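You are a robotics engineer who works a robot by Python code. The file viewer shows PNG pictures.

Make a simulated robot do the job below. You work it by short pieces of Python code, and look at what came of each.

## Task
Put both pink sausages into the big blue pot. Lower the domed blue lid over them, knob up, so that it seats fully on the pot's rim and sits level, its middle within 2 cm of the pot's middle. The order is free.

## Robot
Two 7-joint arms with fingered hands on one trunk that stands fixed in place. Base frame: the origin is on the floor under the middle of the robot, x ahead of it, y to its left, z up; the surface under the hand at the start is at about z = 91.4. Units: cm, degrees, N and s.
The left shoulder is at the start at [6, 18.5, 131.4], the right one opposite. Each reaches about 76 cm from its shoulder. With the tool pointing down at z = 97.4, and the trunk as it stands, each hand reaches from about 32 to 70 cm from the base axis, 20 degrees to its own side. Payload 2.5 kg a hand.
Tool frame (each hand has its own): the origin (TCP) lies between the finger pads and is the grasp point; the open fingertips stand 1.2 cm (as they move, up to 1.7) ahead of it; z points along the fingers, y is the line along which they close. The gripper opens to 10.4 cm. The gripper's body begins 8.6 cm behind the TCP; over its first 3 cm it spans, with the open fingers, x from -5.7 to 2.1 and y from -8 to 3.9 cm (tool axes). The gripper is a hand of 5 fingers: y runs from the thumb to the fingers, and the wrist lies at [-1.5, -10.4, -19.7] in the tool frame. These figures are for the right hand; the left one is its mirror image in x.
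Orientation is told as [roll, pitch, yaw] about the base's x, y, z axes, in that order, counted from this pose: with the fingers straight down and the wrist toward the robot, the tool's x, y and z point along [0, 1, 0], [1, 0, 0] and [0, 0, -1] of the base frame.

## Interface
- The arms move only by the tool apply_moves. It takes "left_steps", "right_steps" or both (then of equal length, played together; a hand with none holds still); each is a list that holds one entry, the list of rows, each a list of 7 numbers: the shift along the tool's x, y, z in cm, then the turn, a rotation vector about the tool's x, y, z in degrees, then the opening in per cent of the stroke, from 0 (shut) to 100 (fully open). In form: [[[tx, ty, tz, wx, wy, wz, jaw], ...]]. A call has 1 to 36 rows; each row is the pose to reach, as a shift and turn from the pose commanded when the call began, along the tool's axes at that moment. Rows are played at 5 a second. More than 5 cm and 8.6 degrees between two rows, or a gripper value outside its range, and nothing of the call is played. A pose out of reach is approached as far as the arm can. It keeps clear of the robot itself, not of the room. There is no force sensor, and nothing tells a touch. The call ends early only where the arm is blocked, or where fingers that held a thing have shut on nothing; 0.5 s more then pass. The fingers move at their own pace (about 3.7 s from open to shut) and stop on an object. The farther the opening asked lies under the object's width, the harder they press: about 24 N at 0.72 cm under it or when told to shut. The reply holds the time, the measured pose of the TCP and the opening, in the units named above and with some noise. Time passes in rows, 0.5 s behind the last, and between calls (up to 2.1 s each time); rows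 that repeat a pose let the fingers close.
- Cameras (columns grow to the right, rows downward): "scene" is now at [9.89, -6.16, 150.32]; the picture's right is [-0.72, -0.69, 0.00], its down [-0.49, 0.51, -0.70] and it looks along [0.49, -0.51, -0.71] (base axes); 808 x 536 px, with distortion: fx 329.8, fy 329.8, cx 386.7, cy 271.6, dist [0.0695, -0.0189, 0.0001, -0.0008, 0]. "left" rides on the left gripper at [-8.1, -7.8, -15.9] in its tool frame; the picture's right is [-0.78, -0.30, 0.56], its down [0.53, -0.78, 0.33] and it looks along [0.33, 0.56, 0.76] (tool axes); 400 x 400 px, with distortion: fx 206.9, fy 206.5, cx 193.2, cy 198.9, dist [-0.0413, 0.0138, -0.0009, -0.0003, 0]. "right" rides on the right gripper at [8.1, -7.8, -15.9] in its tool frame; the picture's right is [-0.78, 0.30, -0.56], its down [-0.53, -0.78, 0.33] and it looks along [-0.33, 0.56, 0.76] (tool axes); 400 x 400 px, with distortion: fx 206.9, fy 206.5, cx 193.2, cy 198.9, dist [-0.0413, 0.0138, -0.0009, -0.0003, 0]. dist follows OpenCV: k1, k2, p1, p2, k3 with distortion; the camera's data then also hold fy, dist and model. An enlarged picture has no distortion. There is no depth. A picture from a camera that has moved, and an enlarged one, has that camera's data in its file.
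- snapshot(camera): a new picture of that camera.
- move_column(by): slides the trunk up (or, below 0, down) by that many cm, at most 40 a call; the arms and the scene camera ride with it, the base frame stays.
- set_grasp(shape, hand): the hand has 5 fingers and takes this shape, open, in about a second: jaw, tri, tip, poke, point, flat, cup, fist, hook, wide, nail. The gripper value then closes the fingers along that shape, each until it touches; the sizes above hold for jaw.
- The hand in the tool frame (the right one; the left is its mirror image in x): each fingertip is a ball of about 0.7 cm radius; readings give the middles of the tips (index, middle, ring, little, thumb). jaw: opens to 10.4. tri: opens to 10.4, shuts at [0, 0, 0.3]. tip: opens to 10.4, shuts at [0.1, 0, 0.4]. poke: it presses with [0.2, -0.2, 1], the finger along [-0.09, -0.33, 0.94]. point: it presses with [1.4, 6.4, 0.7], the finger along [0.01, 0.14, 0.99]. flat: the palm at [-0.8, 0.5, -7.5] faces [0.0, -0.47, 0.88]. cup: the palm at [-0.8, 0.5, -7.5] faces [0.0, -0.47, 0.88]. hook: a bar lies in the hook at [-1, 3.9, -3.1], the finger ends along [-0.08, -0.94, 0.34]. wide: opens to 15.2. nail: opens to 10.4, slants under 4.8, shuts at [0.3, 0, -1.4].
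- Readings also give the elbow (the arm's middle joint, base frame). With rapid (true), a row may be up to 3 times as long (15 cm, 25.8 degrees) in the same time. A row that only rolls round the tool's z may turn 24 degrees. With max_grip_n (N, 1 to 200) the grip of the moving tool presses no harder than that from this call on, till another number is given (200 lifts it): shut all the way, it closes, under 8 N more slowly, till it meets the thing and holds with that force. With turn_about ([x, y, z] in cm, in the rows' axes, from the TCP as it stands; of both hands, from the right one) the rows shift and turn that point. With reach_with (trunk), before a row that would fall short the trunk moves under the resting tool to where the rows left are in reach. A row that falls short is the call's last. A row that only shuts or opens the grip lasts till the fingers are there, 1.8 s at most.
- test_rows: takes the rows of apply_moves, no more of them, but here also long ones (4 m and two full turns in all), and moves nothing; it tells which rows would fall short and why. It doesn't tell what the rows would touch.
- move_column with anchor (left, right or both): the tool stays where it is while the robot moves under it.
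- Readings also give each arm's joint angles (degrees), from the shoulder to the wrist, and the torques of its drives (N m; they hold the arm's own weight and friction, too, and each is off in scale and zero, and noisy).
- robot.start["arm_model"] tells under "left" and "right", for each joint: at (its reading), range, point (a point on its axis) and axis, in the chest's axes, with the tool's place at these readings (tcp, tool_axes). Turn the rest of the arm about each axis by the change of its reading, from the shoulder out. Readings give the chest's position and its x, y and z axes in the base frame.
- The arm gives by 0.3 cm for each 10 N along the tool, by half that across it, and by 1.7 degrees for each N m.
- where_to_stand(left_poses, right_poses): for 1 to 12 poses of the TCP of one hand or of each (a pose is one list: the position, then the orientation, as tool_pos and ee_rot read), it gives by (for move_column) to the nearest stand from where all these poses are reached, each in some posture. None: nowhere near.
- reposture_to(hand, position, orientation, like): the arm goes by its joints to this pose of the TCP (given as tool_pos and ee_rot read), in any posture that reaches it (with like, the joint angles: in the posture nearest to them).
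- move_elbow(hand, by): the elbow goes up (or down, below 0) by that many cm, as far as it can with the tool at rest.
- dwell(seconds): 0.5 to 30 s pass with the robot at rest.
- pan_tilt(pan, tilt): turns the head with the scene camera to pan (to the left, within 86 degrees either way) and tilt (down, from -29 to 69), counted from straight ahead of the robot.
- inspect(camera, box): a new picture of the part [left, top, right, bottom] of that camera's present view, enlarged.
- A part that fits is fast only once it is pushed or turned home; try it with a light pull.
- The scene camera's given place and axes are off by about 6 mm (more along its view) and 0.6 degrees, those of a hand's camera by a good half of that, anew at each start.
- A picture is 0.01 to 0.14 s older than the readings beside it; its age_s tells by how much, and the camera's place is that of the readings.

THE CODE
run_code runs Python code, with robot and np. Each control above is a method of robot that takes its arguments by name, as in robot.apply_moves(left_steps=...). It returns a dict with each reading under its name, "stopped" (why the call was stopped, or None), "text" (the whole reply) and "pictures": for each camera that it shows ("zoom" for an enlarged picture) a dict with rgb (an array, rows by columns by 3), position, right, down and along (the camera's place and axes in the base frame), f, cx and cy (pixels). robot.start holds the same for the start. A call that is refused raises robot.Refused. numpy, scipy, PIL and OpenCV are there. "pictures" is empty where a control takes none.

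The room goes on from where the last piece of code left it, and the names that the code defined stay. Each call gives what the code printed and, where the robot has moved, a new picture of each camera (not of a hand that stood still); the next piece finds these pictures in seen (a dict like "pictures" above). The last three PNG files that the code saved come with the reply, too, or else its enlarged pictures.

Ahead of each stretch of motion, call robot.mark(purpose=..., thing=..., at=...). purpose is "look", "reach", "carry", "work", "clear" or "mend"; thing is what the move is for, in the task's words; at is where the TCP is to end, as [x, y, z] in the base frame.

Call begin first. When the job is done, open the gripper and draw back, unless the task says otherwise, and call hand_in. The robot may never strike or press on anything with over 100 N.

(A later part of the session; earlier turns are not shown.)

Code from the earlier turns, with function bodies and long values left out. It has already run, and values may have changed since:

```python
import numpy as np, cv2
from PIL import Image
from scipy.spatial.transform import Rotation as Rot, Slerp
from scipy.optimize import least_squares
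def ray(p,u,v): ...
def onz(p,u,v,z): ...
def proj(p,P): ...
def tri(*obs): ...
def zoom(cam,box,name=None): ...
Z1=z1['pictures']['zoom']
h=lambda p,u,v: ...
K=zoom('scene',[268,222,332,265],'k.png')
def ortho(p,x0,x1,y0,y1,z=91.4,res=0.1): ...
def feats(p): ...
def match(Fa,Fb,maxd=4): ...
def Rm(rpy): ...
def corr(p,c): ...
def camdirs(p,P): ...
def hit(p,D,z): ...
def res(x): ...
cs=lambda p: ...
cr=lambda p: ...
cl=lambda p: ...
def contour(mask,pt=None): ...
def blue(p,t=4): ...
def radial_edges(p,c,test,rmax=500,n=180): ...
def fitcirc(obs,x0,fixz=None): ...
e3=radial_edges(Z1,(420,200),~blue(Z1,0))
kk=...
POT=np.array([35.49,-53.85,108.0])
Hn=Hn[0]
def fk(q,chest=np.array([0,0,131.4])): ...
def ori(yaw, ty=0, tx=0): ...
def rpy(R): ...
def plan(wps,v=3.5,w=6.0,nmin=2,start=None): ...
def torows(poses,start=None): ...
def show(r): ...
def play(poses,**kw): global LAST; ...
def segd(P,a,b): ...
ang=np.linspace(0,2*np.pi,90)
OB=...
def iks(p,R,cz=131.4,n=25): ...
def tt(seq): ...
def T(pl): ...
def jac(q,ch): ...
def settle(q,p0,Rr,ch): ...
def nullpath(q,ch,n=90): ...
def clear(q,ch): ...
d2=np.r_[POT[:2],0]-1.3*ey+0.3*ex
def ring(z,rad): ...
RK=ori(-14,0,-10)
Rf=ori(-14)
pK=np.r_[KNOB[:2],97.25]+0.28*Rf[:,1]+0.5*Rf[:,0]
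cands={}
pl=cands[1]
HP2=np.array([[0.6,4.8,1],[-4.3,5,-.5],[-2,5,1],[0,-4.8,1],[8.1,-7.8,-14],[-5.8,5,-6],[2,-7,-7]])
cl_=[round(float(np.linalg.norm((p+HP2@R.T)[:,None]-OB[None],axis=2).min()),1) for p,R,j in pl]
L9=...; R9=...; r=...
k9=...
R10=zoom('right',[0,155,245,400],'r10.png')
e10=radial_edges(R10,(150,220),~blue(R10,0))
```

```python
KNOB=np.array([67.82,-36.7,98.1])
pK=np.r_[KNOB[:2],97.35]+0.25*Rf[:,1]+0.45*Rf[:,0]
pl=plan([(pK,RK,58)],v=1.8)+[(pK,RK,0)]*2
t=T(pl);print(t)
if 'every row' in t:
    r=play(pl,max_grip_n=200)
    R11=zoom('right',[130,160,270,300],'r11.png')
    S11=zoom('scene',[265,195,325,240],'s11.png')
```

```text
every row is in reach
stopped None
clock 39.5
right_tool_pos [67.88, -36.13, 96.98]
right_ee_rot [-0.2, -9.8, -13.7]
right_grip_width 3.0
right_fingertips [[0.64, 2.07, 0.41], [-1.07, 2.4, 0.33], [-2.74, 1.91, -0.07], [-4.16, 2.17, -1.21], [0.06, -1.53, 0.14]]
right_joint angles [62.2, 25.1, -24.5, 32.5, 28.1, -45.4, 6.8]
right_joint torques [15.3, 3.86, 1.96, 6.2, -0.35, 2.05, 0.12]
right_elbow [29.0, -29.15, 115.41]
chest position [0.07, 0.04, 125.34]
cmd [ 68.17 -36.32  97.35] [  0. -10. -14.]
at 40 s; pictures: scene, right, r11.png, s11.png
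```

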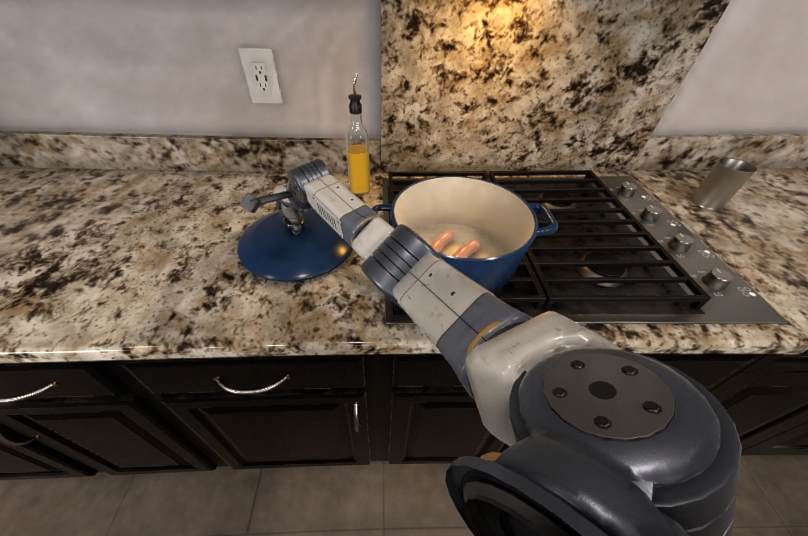

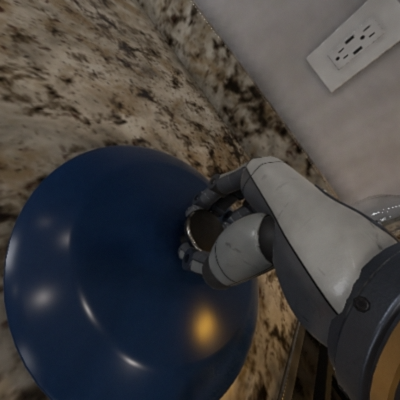

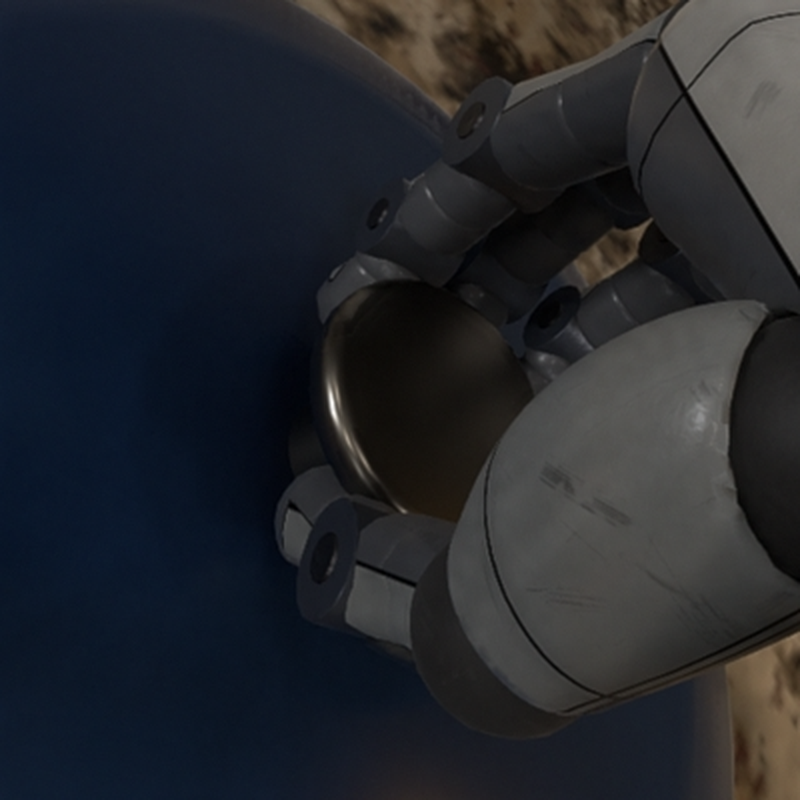

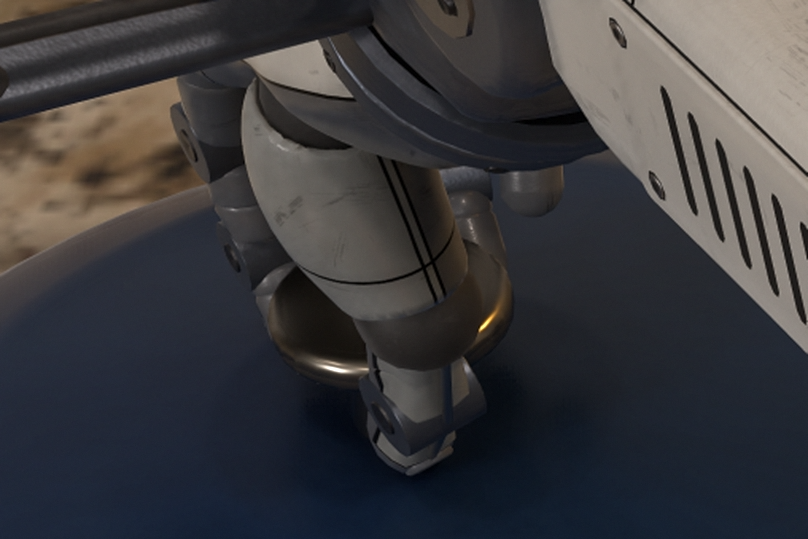

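```python
robot.mark(purpose='carry',thing='domed blue lid',at=[35.7,-53.4,112.7])
r=play(plan([(pK+[-0.6,0.1,6],RK,0)],v=1.8))
def lidfit(x0,pics):
    O=[(np.array(p['position']),np.array([ray(p,u,v)[1] for u,v in e])) for p,e in pics]
    def f(x):
        n=np.array([np.tan(np.radians(x[3])),np.tan(np.radians(x[4])),1]);n/=np.linalg.norm(n)
        return np.concatenate([np.linalg.norm(o+d*(((x[:3]-o)@n)/(d@n))[:,None]-x[:3],axis=1)-13.75 for o,d in O])
    s=least_squares(f,x0,loss='cauchy',f_scale=0.4);s=least_squares(f,s.x,loss='cauchy',f_scale=0.08);return s.x,np.median(abs(s.fun)),(abs(s.fun)<0.15).sum()
R12=zoom('right',[0,135,265,400],'r12.png');S12=zoom('scene',[225,160,365,285],'s12.png')
ea=radial_edges(R12,(150,220),~blue(R12,0));u,v=proj(cs(S12),[62,-32,100])[0];eb=radial_edges(S12,(u,v),~blue(S12,0))
print('before',lidfit([67.8,-36.7,92.4,0,0],[(cr(R10),e10),(cs(Z1),e3)]),lidfit([67.8,-36.7,92.4,0,0],[(cr(R10),e10)]))
print('now',lidfit([67.2,-36.7,98.4,0,0],[(cr(R12),ea),(cs(S12),eb)]),lidfit([67.2,-36.7,98.4,0,0],[(cr(R12),ea)]))
```

```text
stopped None
clock 42.0
right_tool_pos [67.62, -36.31, 103.29]
right_ee_rot [0.0, -9.5, -14.0]
right_grip_width 2.84
right_fingertips [[0.76, 2.19, 0.41], [-1.02, 2.41, 0.4], [-2.74, 1.99, 0.06], [-4.16, 2.17, -1.21], [0.06, -1.53, 0.14]]
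right_joint angles [64.3, 28.4, -23.7, 43.9, 27.4, -57.6, 9.5]
right_joint torques [21.96, 3.37, 3.95, 9.94, -0.09, 3.1, 0.19]
right_elbow [28.54, -30.43, 116.61]
chest position [0.2, -0.09, 125.38]
cmd [ 67.57 -36.22 103.35] [  0. -10. -14.]
before (array([ 67.81, -36.64,  92.39,  -0.3 ,  -0.33]), np.float64(0.08033859932382725), np.int64(212)) (array([ 67.81, -36.67,  92.52,   0.06,  -1.43]), np.float64(0.023830170856237842), np.int64(102))
now (array([ 67.82, -36.42,  98.67,  -0.99,  -3.12]), np.float64(0.15166516310738842), np.int64(164)) (array([ 67.81, -36.44,  98.84,  -0.43,  -3.45]), np.float64(0.03184799037494024), np.int64(90))
at 42 s; pictures: scene, right, r12.png, s12.png
```

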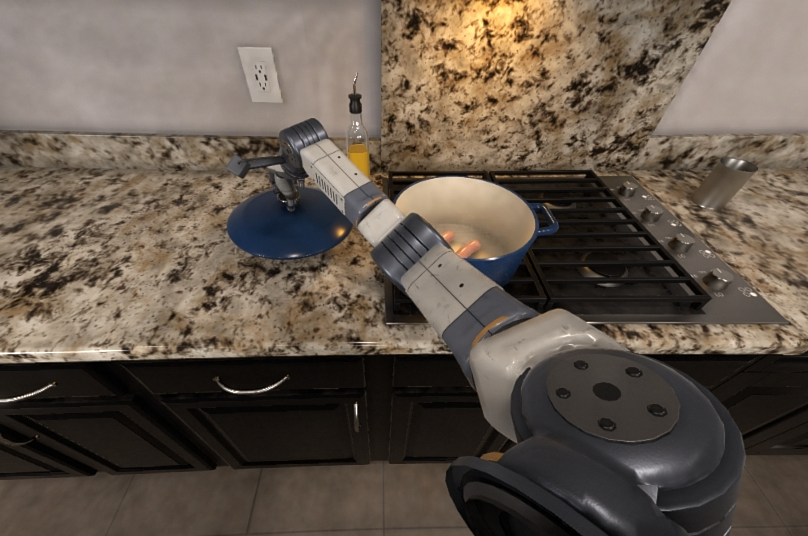

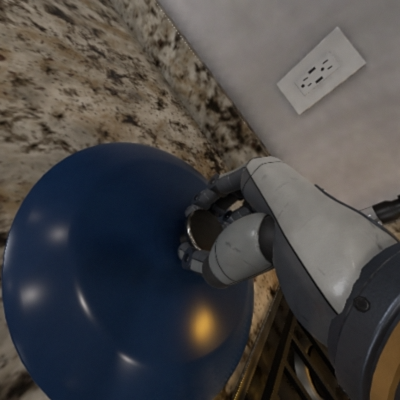

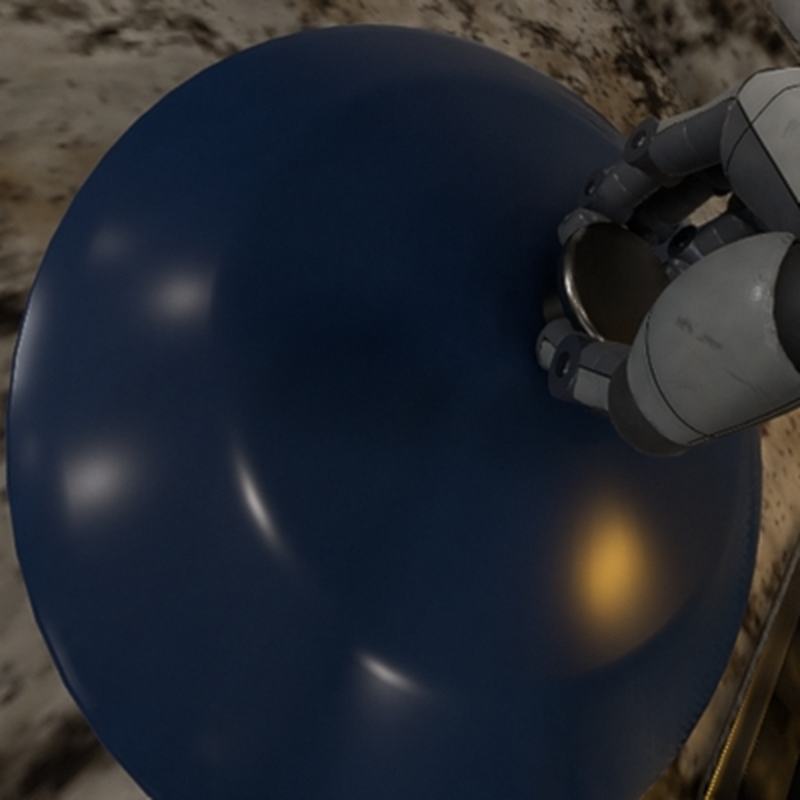

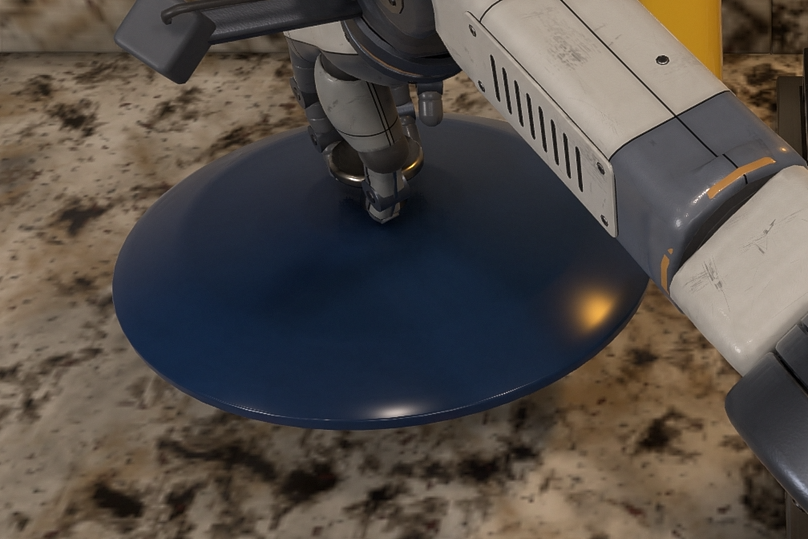

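```python
RL=Rot.from_euler('xy',[-2.2,0.4],degrees=True).as_matrix()@RK
pL=np.array([35.49-0.16,-53.83+0.3,115.0])
pl=plan([([65.8,-35.9,111],RL,0),([60,-38,116.5],RL,0),([42,-49.5,116.8],RL,0),(pL,RL,0)],v=2.6)
print([round(float(min(np.hypot(np.maximum(0,np.linalg.norm(OB[:,:2]-p[:2],axis=1)-13.8),np.maximum(0,p[2]-5.5-OB[:,2])))),1) for p,R,j in pl])
t=T(pl+[(pL-[0,0,2.6],RL,0)]);print(len(pl),t)
if 'every row' in t:
    r=play(pl)
    R13=zoom('right',[0,135,265,400],'r13.png');S13=zoom('scene',[365,150,565,305],'s13.png')
```

```text
[6.4, 6.3, 5.8, 5.1, 3.9, 3.4, 4.1, 3.1, 3.1, 3.2, 3.2, 3.2, 3.3, 3.3, 3.3, 3.3, 2.9, 2.3, 1.8, 1.5]
20 every row is in reach
stopped None
clock 46.7
right_tool_pos [35.31, -53.56, 115.09]
right_ee_rot [-2.0, -9.9, -13.8]
right_grip_width 2.84
right_fingertips [[0.76, 2.19, 0.41], [-1.02, 2.41, 0.4], [-2.65, 1.95, 0.01], [-4.16, 2.17, -1.21], [0.01, -1.55, 0.03]]
right_joint angles [7.6, 56.1, 53.6, 101.1, 54.4, -100.1, -10.8]
right_joint torques [8.03, 15.76, 5.51, 6.28, 0.5, 3.02, 0.16]
right_elbow [9.04, -41.73, 112.15]
chest position [0.07, -0.2, 125.51]
cmd [ 35.33 -53.53 115.  ] [ -2.27 -10.14 -13.6 ]
at 47 s; pictures: scene, right, r13.png, s13.png
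```

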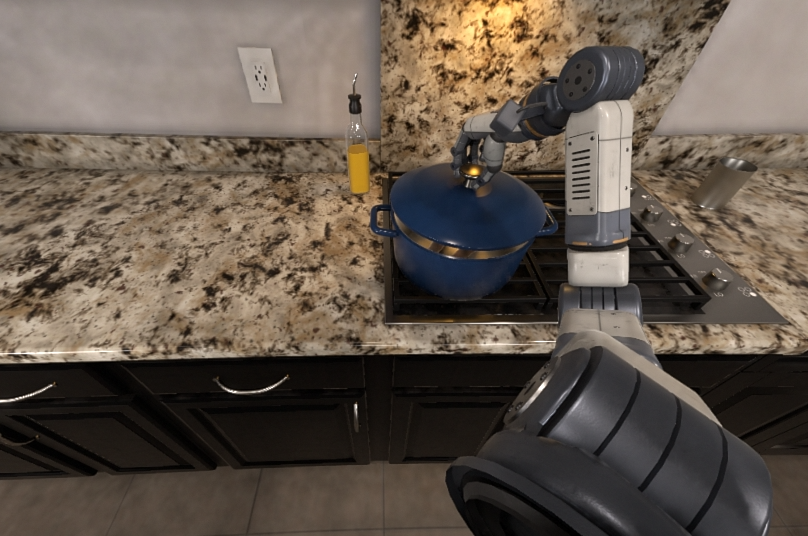

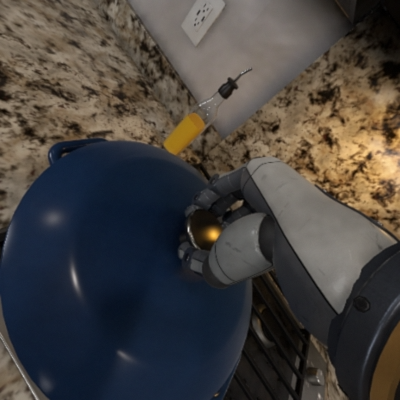

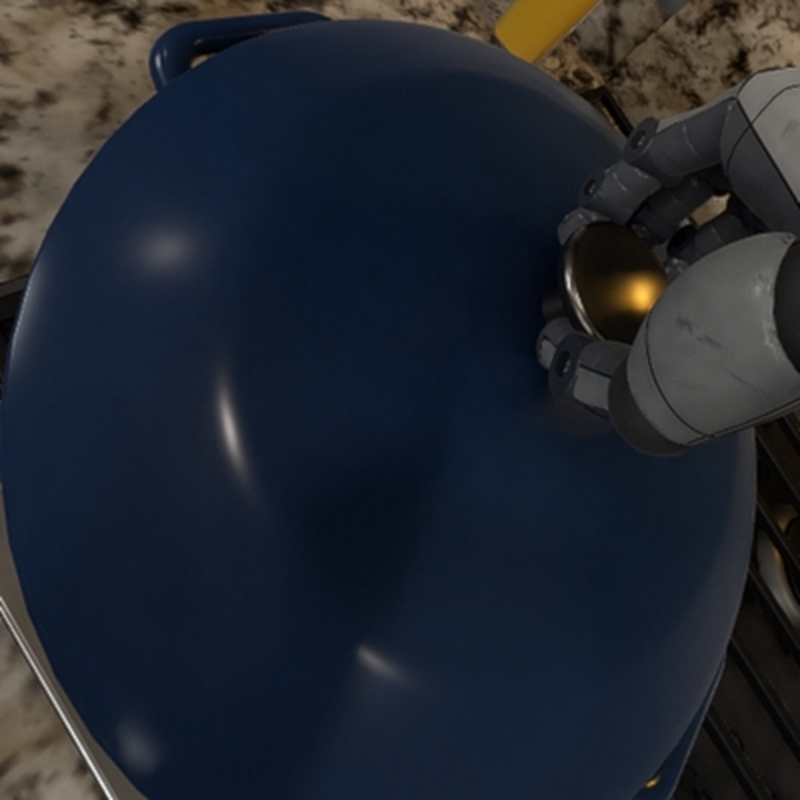

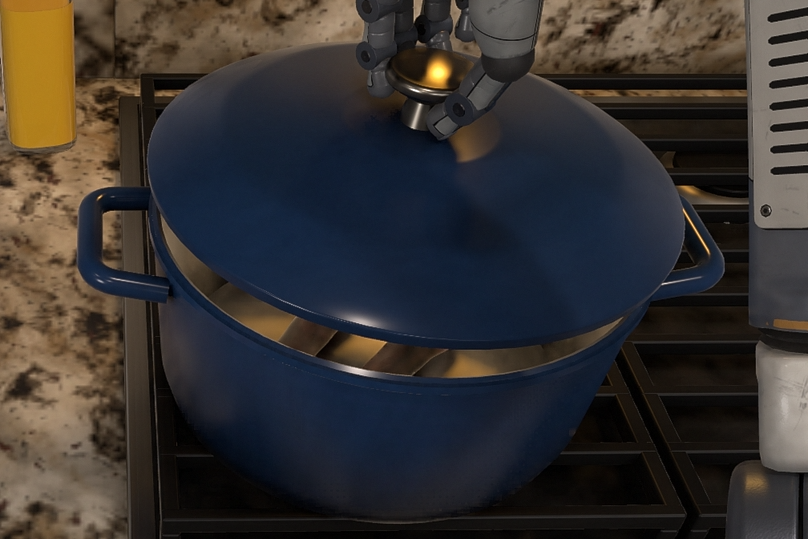

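```python
ea=(np.array([(330,19),(400,22),(470,38),(250,38),(160,90),(100,150),(50,225),(15,325),(8,520),(30,610),(75,705),(135,785),(756,480),(742,600),(715,685),(670,750)])-0.5)/2
eb=np.array([(148,160),(157,120),(185,90),(158,208),(190,250),(230,280),(290,308),(350,325),(430,339),(500,341),(560,333),(620,313),(665,277),(686,225),(675,183),(640,140)],float)
print('hand only',lidfit([35.5,-53.8,110.5,0,0],[(cr(R13),ea)]))
print('scene only',lidfit([35.5,-53.8,110.5,0,0],[(cs(S13),eb)]))
LF=lidfit([35.5,-53.8,110.5,0,0],[(cr(R13),ea),(cs(S13),eb)]);print('both',LF)
print('knob',tri((cs(S13),434,69),h(cr(R13),620,280)))
im=S13['rgb'].copy()
cv2.polylines(im,[proj(cs(S13),POT+12.86*np.c_[np.cos(ang),np.sin(ang),0*ang]).round().astype(np.int32)],True,(0,255,0),1)
cv2.polylines(im,[proj(cs(S13),POT+[0,0,2.55]+13.75*np.c_[np.cos(ang),np.sin(ang),0*ang]).round().astype(np.int32)],True,(255,0,0),1)
for z in (113.9,116.3):
    u,v=proj(cs(S13),[*POT[:2],z])[0];cv2.circle(im,(int(u),int(v)),2,(255,0,255),-1)
Image.fromarray(im).save('o13.png')
```

```text
hand only (array([ 35.57, -53.86, 110.9 ,   0.01,  -2.08]), np.float64(0.014861877875672391), np.int64(15))
scene only (array([ 35.43, -53.9 , 110.82,  -0.  ,  -1.4 ]), np.float64(0.038018317318333494), np.int64(15))
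both (array([ 35.5 , -53.86, 110.86,  -0.53,  -1.68]), np.float64(0.05218198380028394), np.int64(25))
knob (array([ 35.  , -53.15, 117.07]), [0.19, 0.19])
at 47 s; pictures: o13.png
```

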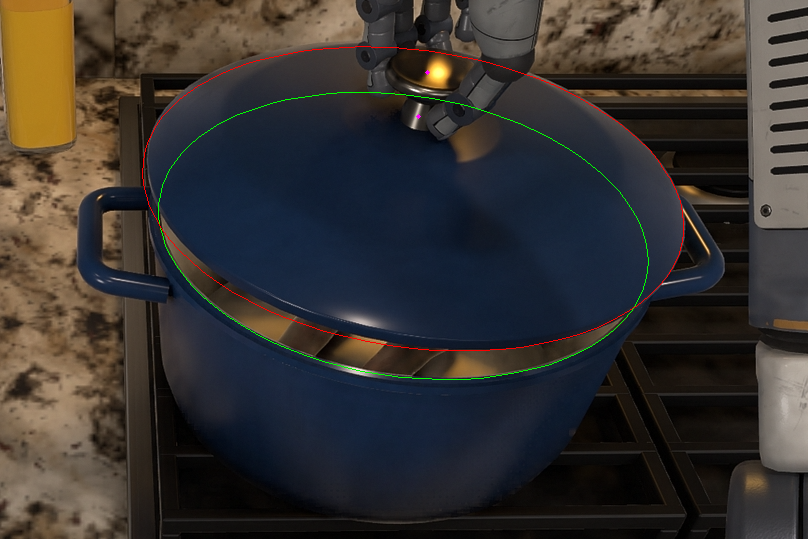

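```python
RL2=Rot.from_euler('x',-1.0,degrees=True).as_matrix()@RL
pS=pL+[0,0.1,-2.4]
r=play(plan([(pS,RL2,0)],v=0.9))
S14=zoom('scene',[365,150,565,305],'s14.png')
```

```text
stopped None
clock 48.1
right_tool_pos [35.31, -53.4, 112.67]
right_ee_rot [-3.2, -10.0, -13.4]
right_grip_width 2.84
right_fingertips [[0.76, 2.19, 0.41], [-1.02, 2.41, 0.4], [-2.65, 1.95, 0.01], [-4.16, 2.17, -1.21], [0.18, -1.54, 0.04]]
right_joint angles [4.9, 51.9, 54.4, 103.5, 52.0, -97.9, -12.8]
right_joint torques [8.15, 16.35, 5.16, 6.1, 0.57, 2.89, 0.26]
right_elbow [8.23, -40.72, 110.21]
chest position [0.07, -0.18, 125.51]
cmd [ 35.33 -53.43 112.6 ] [ -3.25 -10.37 -13.42]
at 48 s; pictures: scene, right, s14.png
```

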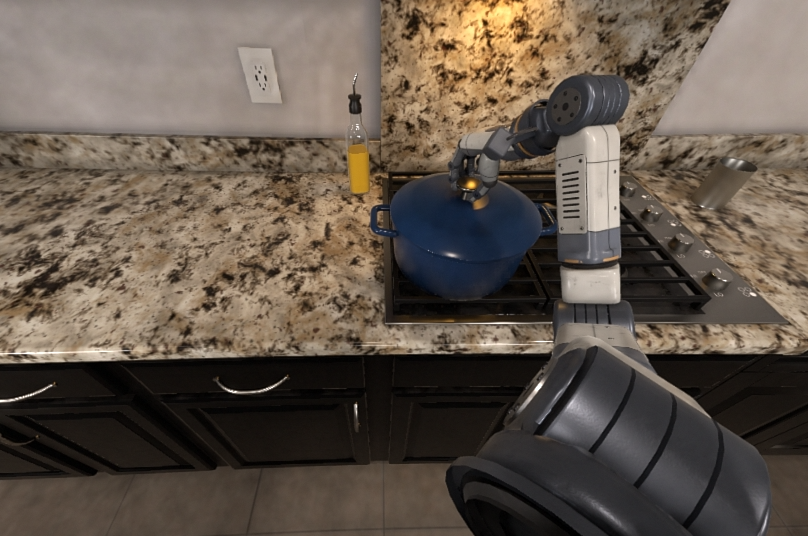

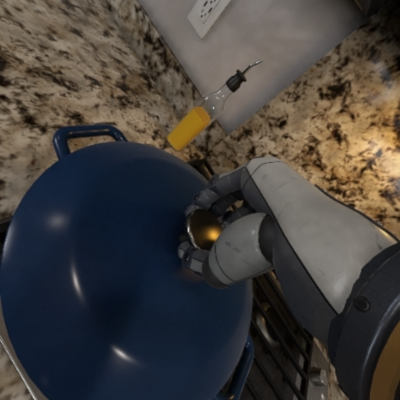

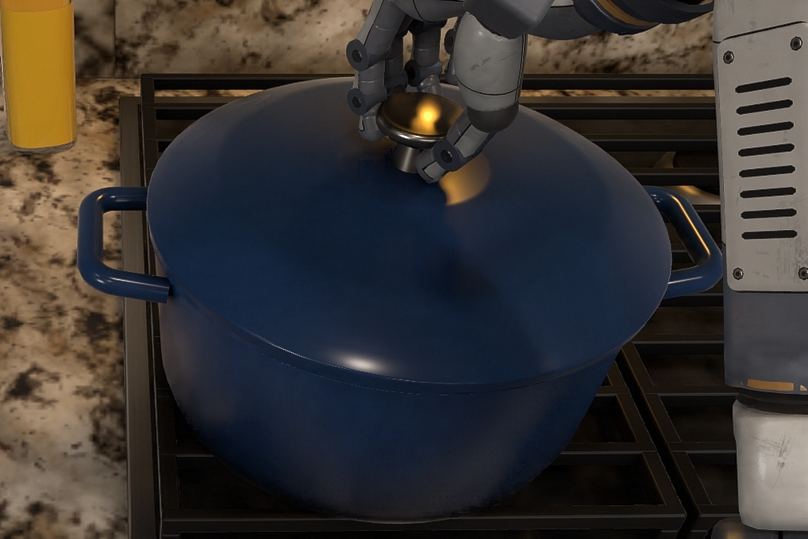

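```python
pS=pS+[0,0,-0.5]
r=play([(pS+[0,0,0.22],RL2,0),(pS,RL2,0)])
S15=zoom('scene',[365,150,565,305],'s15.png')
```

```text
stopped None
clock 48.8
right_tool_pos [35.31, -53.34, 112.57]
right_ee_rot [-3.3, -10.1, -13.5]
right_grip_width 2.85
right_fingertips [[0.76, 2.19, 0.41], [-1.02, 2.41, 0.4], [-2.76, 1.99, -0.01], [-4.16, 2.17, -1.21], [0.07, -1.44, 0.11]]
right_joint angles [4.8, 51.6, 54.3, 103.5, 51.8, -97.5, -12.9]
right_joint torques [5.56, 12.25, 2.7, 4.51, 0.72, 1.78, 0.18]
right_elbow [8.27, -40.69, 109.89]
chest position [0.03, -0.11, 125.42]
cmd [ 35.33 -53.43 112.1 ] [ -3.25 -10.37 -13.42]
at 49 s; pictures: scene, s15.png
```

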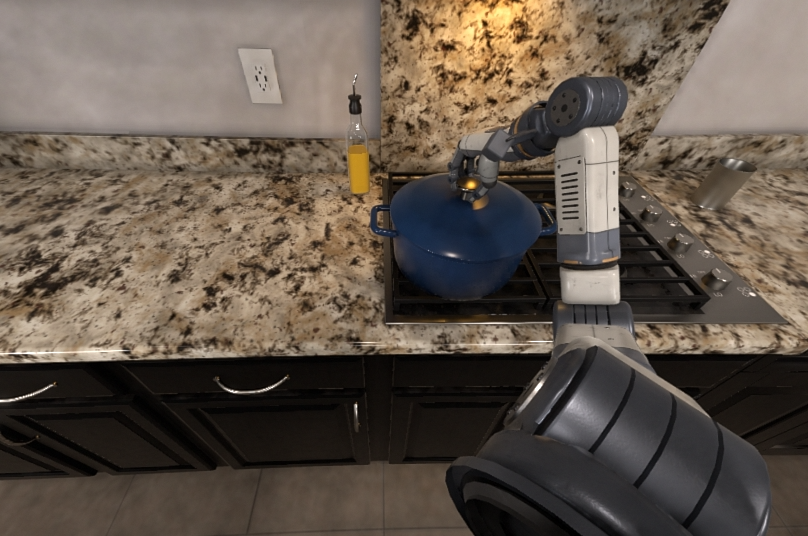

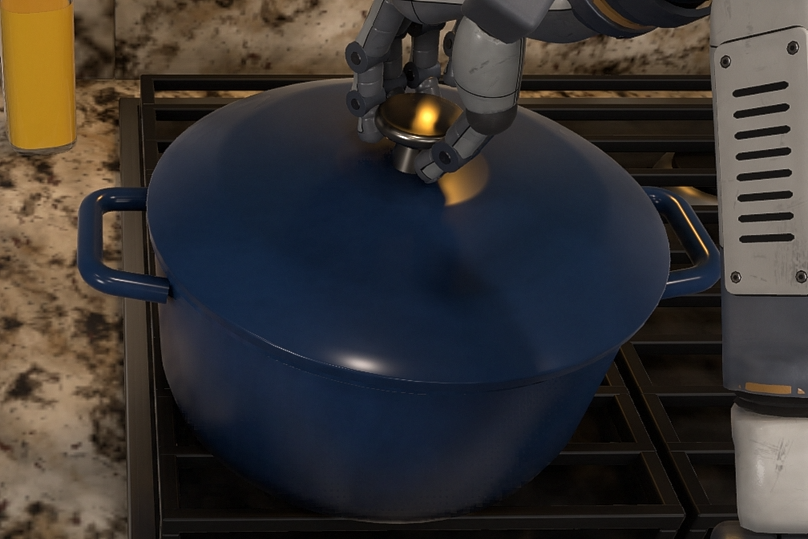

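```python
end=np.array([36,-45,125.])
robot.mark(purpose='clear',thing='domed blue lid',at=end.tolist())
r=play([(pS+[0,0,0.1],RL2,30),(pS+[0,0,0.3],RL2,37),(pS+[0,0,0.5],RL2,44),(pS+[0,0,0.65],RL2,51),(pS+[0,0,0.8],RL2,58),(pS+[0,0,0.9],RL2,65),(pS+[0,0,0.9],RL2,70)])
if r['right_grip_width']>6.3:
    pl=plan([(pS+[0,0,6],RL2,70),(end,ori(-12,0,-22),75)],v=3)
    t=T(pl);print(t)
    if 'every row' in t: r=play(pl)
S16=zoom('scene',[365,150,565,305],'s16.png');R16=zoom('right',[60,170,290,400],'r16.png')
S17=zoom('scene',[385,205,545,290])
Image.fromarray(np.clip((S17['rgb']/255.)**0.6*280,0,255).astype(np.uint8)).save('s17.png')
```

```text
stopped None
clock 51.1
right_tool_pos [35.26, -53.44, 113.15]
right_ee_rot [-3.4, -10.3, -13.5]
right_grip_width 7.37
right_fingertips [[0.53, 4.29, 0.41], [-1.05, 4.3, 0.35], [-2.78, 4.4, -0.08], [-4.33, 4.5, -1.46], [0.04, -4.48, 0.32]]
right_joint angles [5.2, 52.3, 54.3, 103.2, 52.1, -97.8, -12.8]
right_joint torques [3.62, 10.02, 1.57, 2.13, 0.08, 0.75, 0.03]
right_elbow [8.57, -40.64, 110.89]
chest position [0.04, -0.03, 125.48]
cmd [ 35.33 -53.43 113.  ] [ -3.25 -10.37 -13.42]
every row is in reach
stopped None
clock 53.1
right_tool_pos [36.05, -44.96, 125.01]
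right_ee_rot [-0.2, -21.7, -12.0]
right_grip_width 7.79
right_fingertips [[0.57, 4.48, 0.39], [-1.08, 4.54, 0.39], [-2.8, 4.66, -0.01], [-4.28, 4.75, -1.44], [0.0, -4.65, 0.31]]
right_joint angles [11.8, 63.6, 53.0, 117.3, 64.9, -101.9, 9.6]
right_joint torques [3.85, 9.04, 1.83, 0.87, -0.04, 1.01, 0.07]
right_elbow [9.54, -43.38, 115.44]
chest position [0.06, -0.05, 125.45]
cmd [ 36. -45. 125.] [  0. -22. -12.]
at 53 s; pictures: scene, right, s16.png, r16.png, s17.png
```

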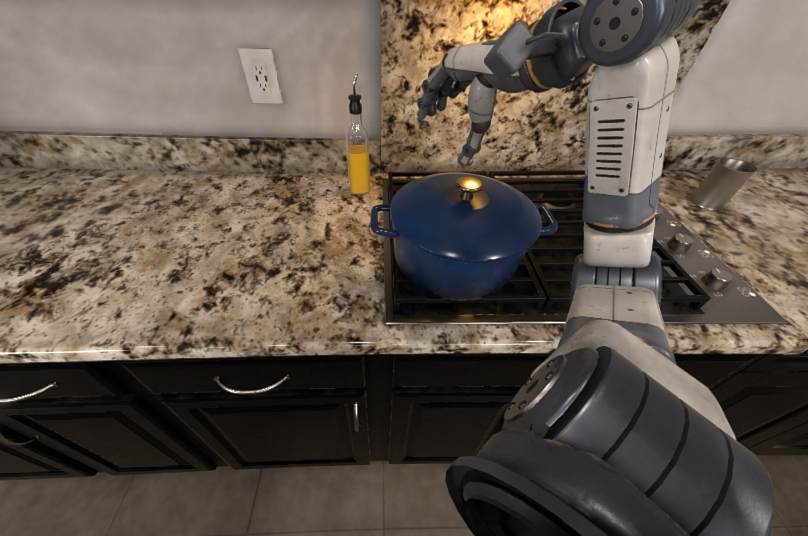

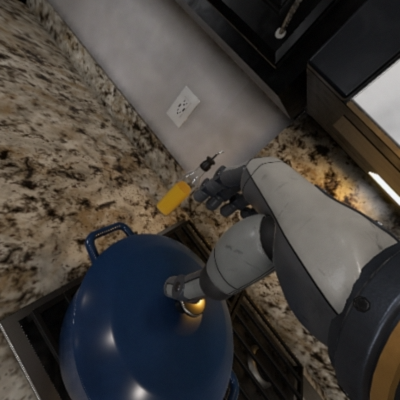

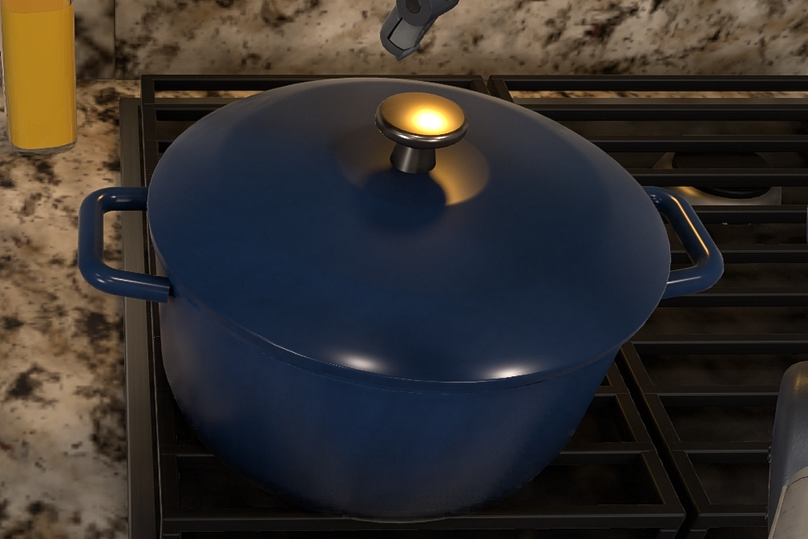

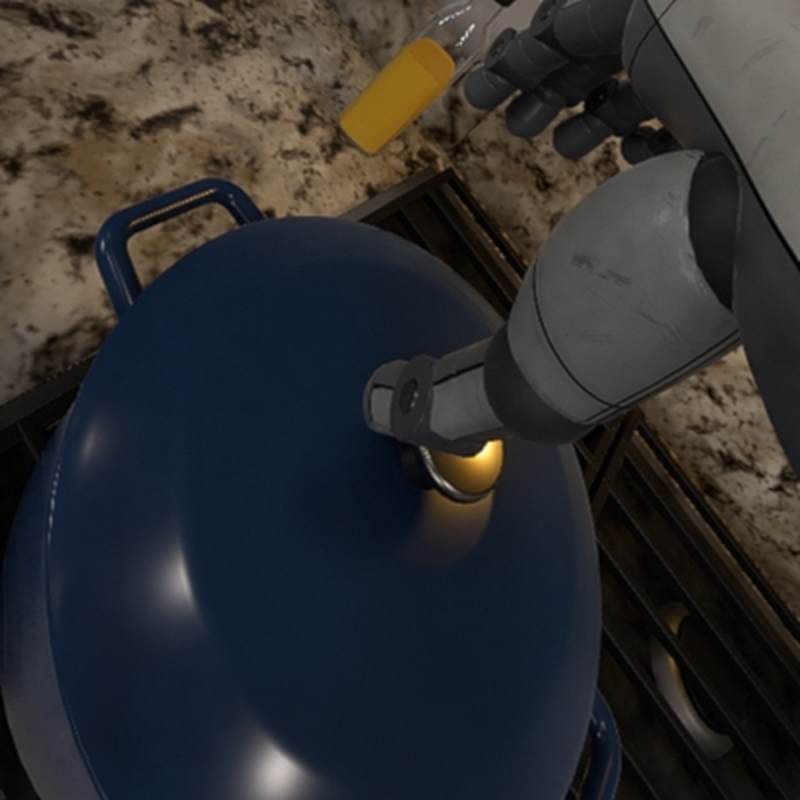

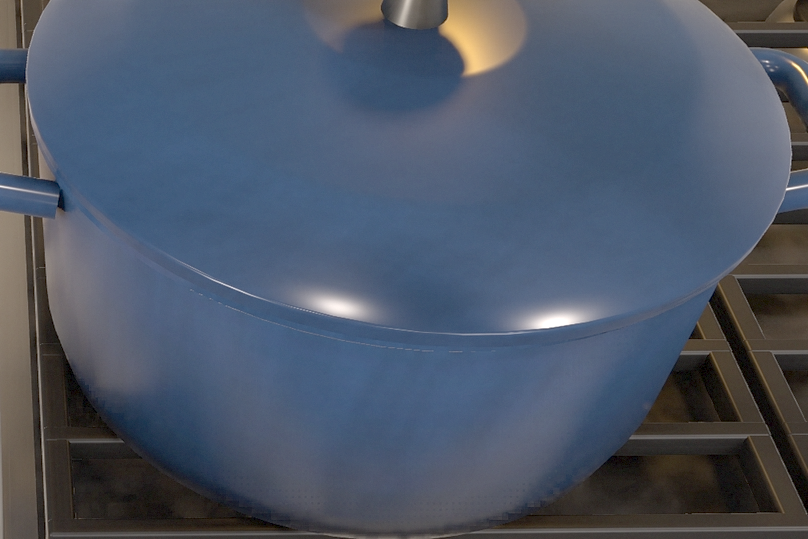

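```python
eb=np.array([(147,205),(157,160),(190,124),(158,252),(190,291),(240,328),(300,355),(370,374),(440,383),(510,380),(575,366),(630,335),(661,297),(670,255),(657,208),(625,170)],float)
ea=(np.array([(300,216),(240,226),(180,262),(125,315),(85,385),(58,470),(49,560),(60,665),(97,785),(601,610),(596,690),(575,775),(592,520),(370,226)])-0.5)/2
LF=lidfit([35.5,-53.8,108.5,0,0],[(cr(R16),ea),(cs(S16),eb)]);print(LF,'offset',np.linalg.norm(LF[0][:2]-POT[:2]))
print('handle now',tri((cs(S16),96,276),h(cr(R16),113,232)),'before',Hn)
```

```text
(array([ 35.39, -54.03, 108.39,   0.08,  -0.43]), np.float64(0.029488250137094774), np.int64(30)) offset 0.20609960831952762
handle now (array([ 44.86, -40.13, 106.43]), [0.12, 0.12]) before [ 44.87 -40.14 106.44]
at 53 s; pictures: none, as the robot has not moved
```

Request:
hand_in()

```text
Handed in.
```

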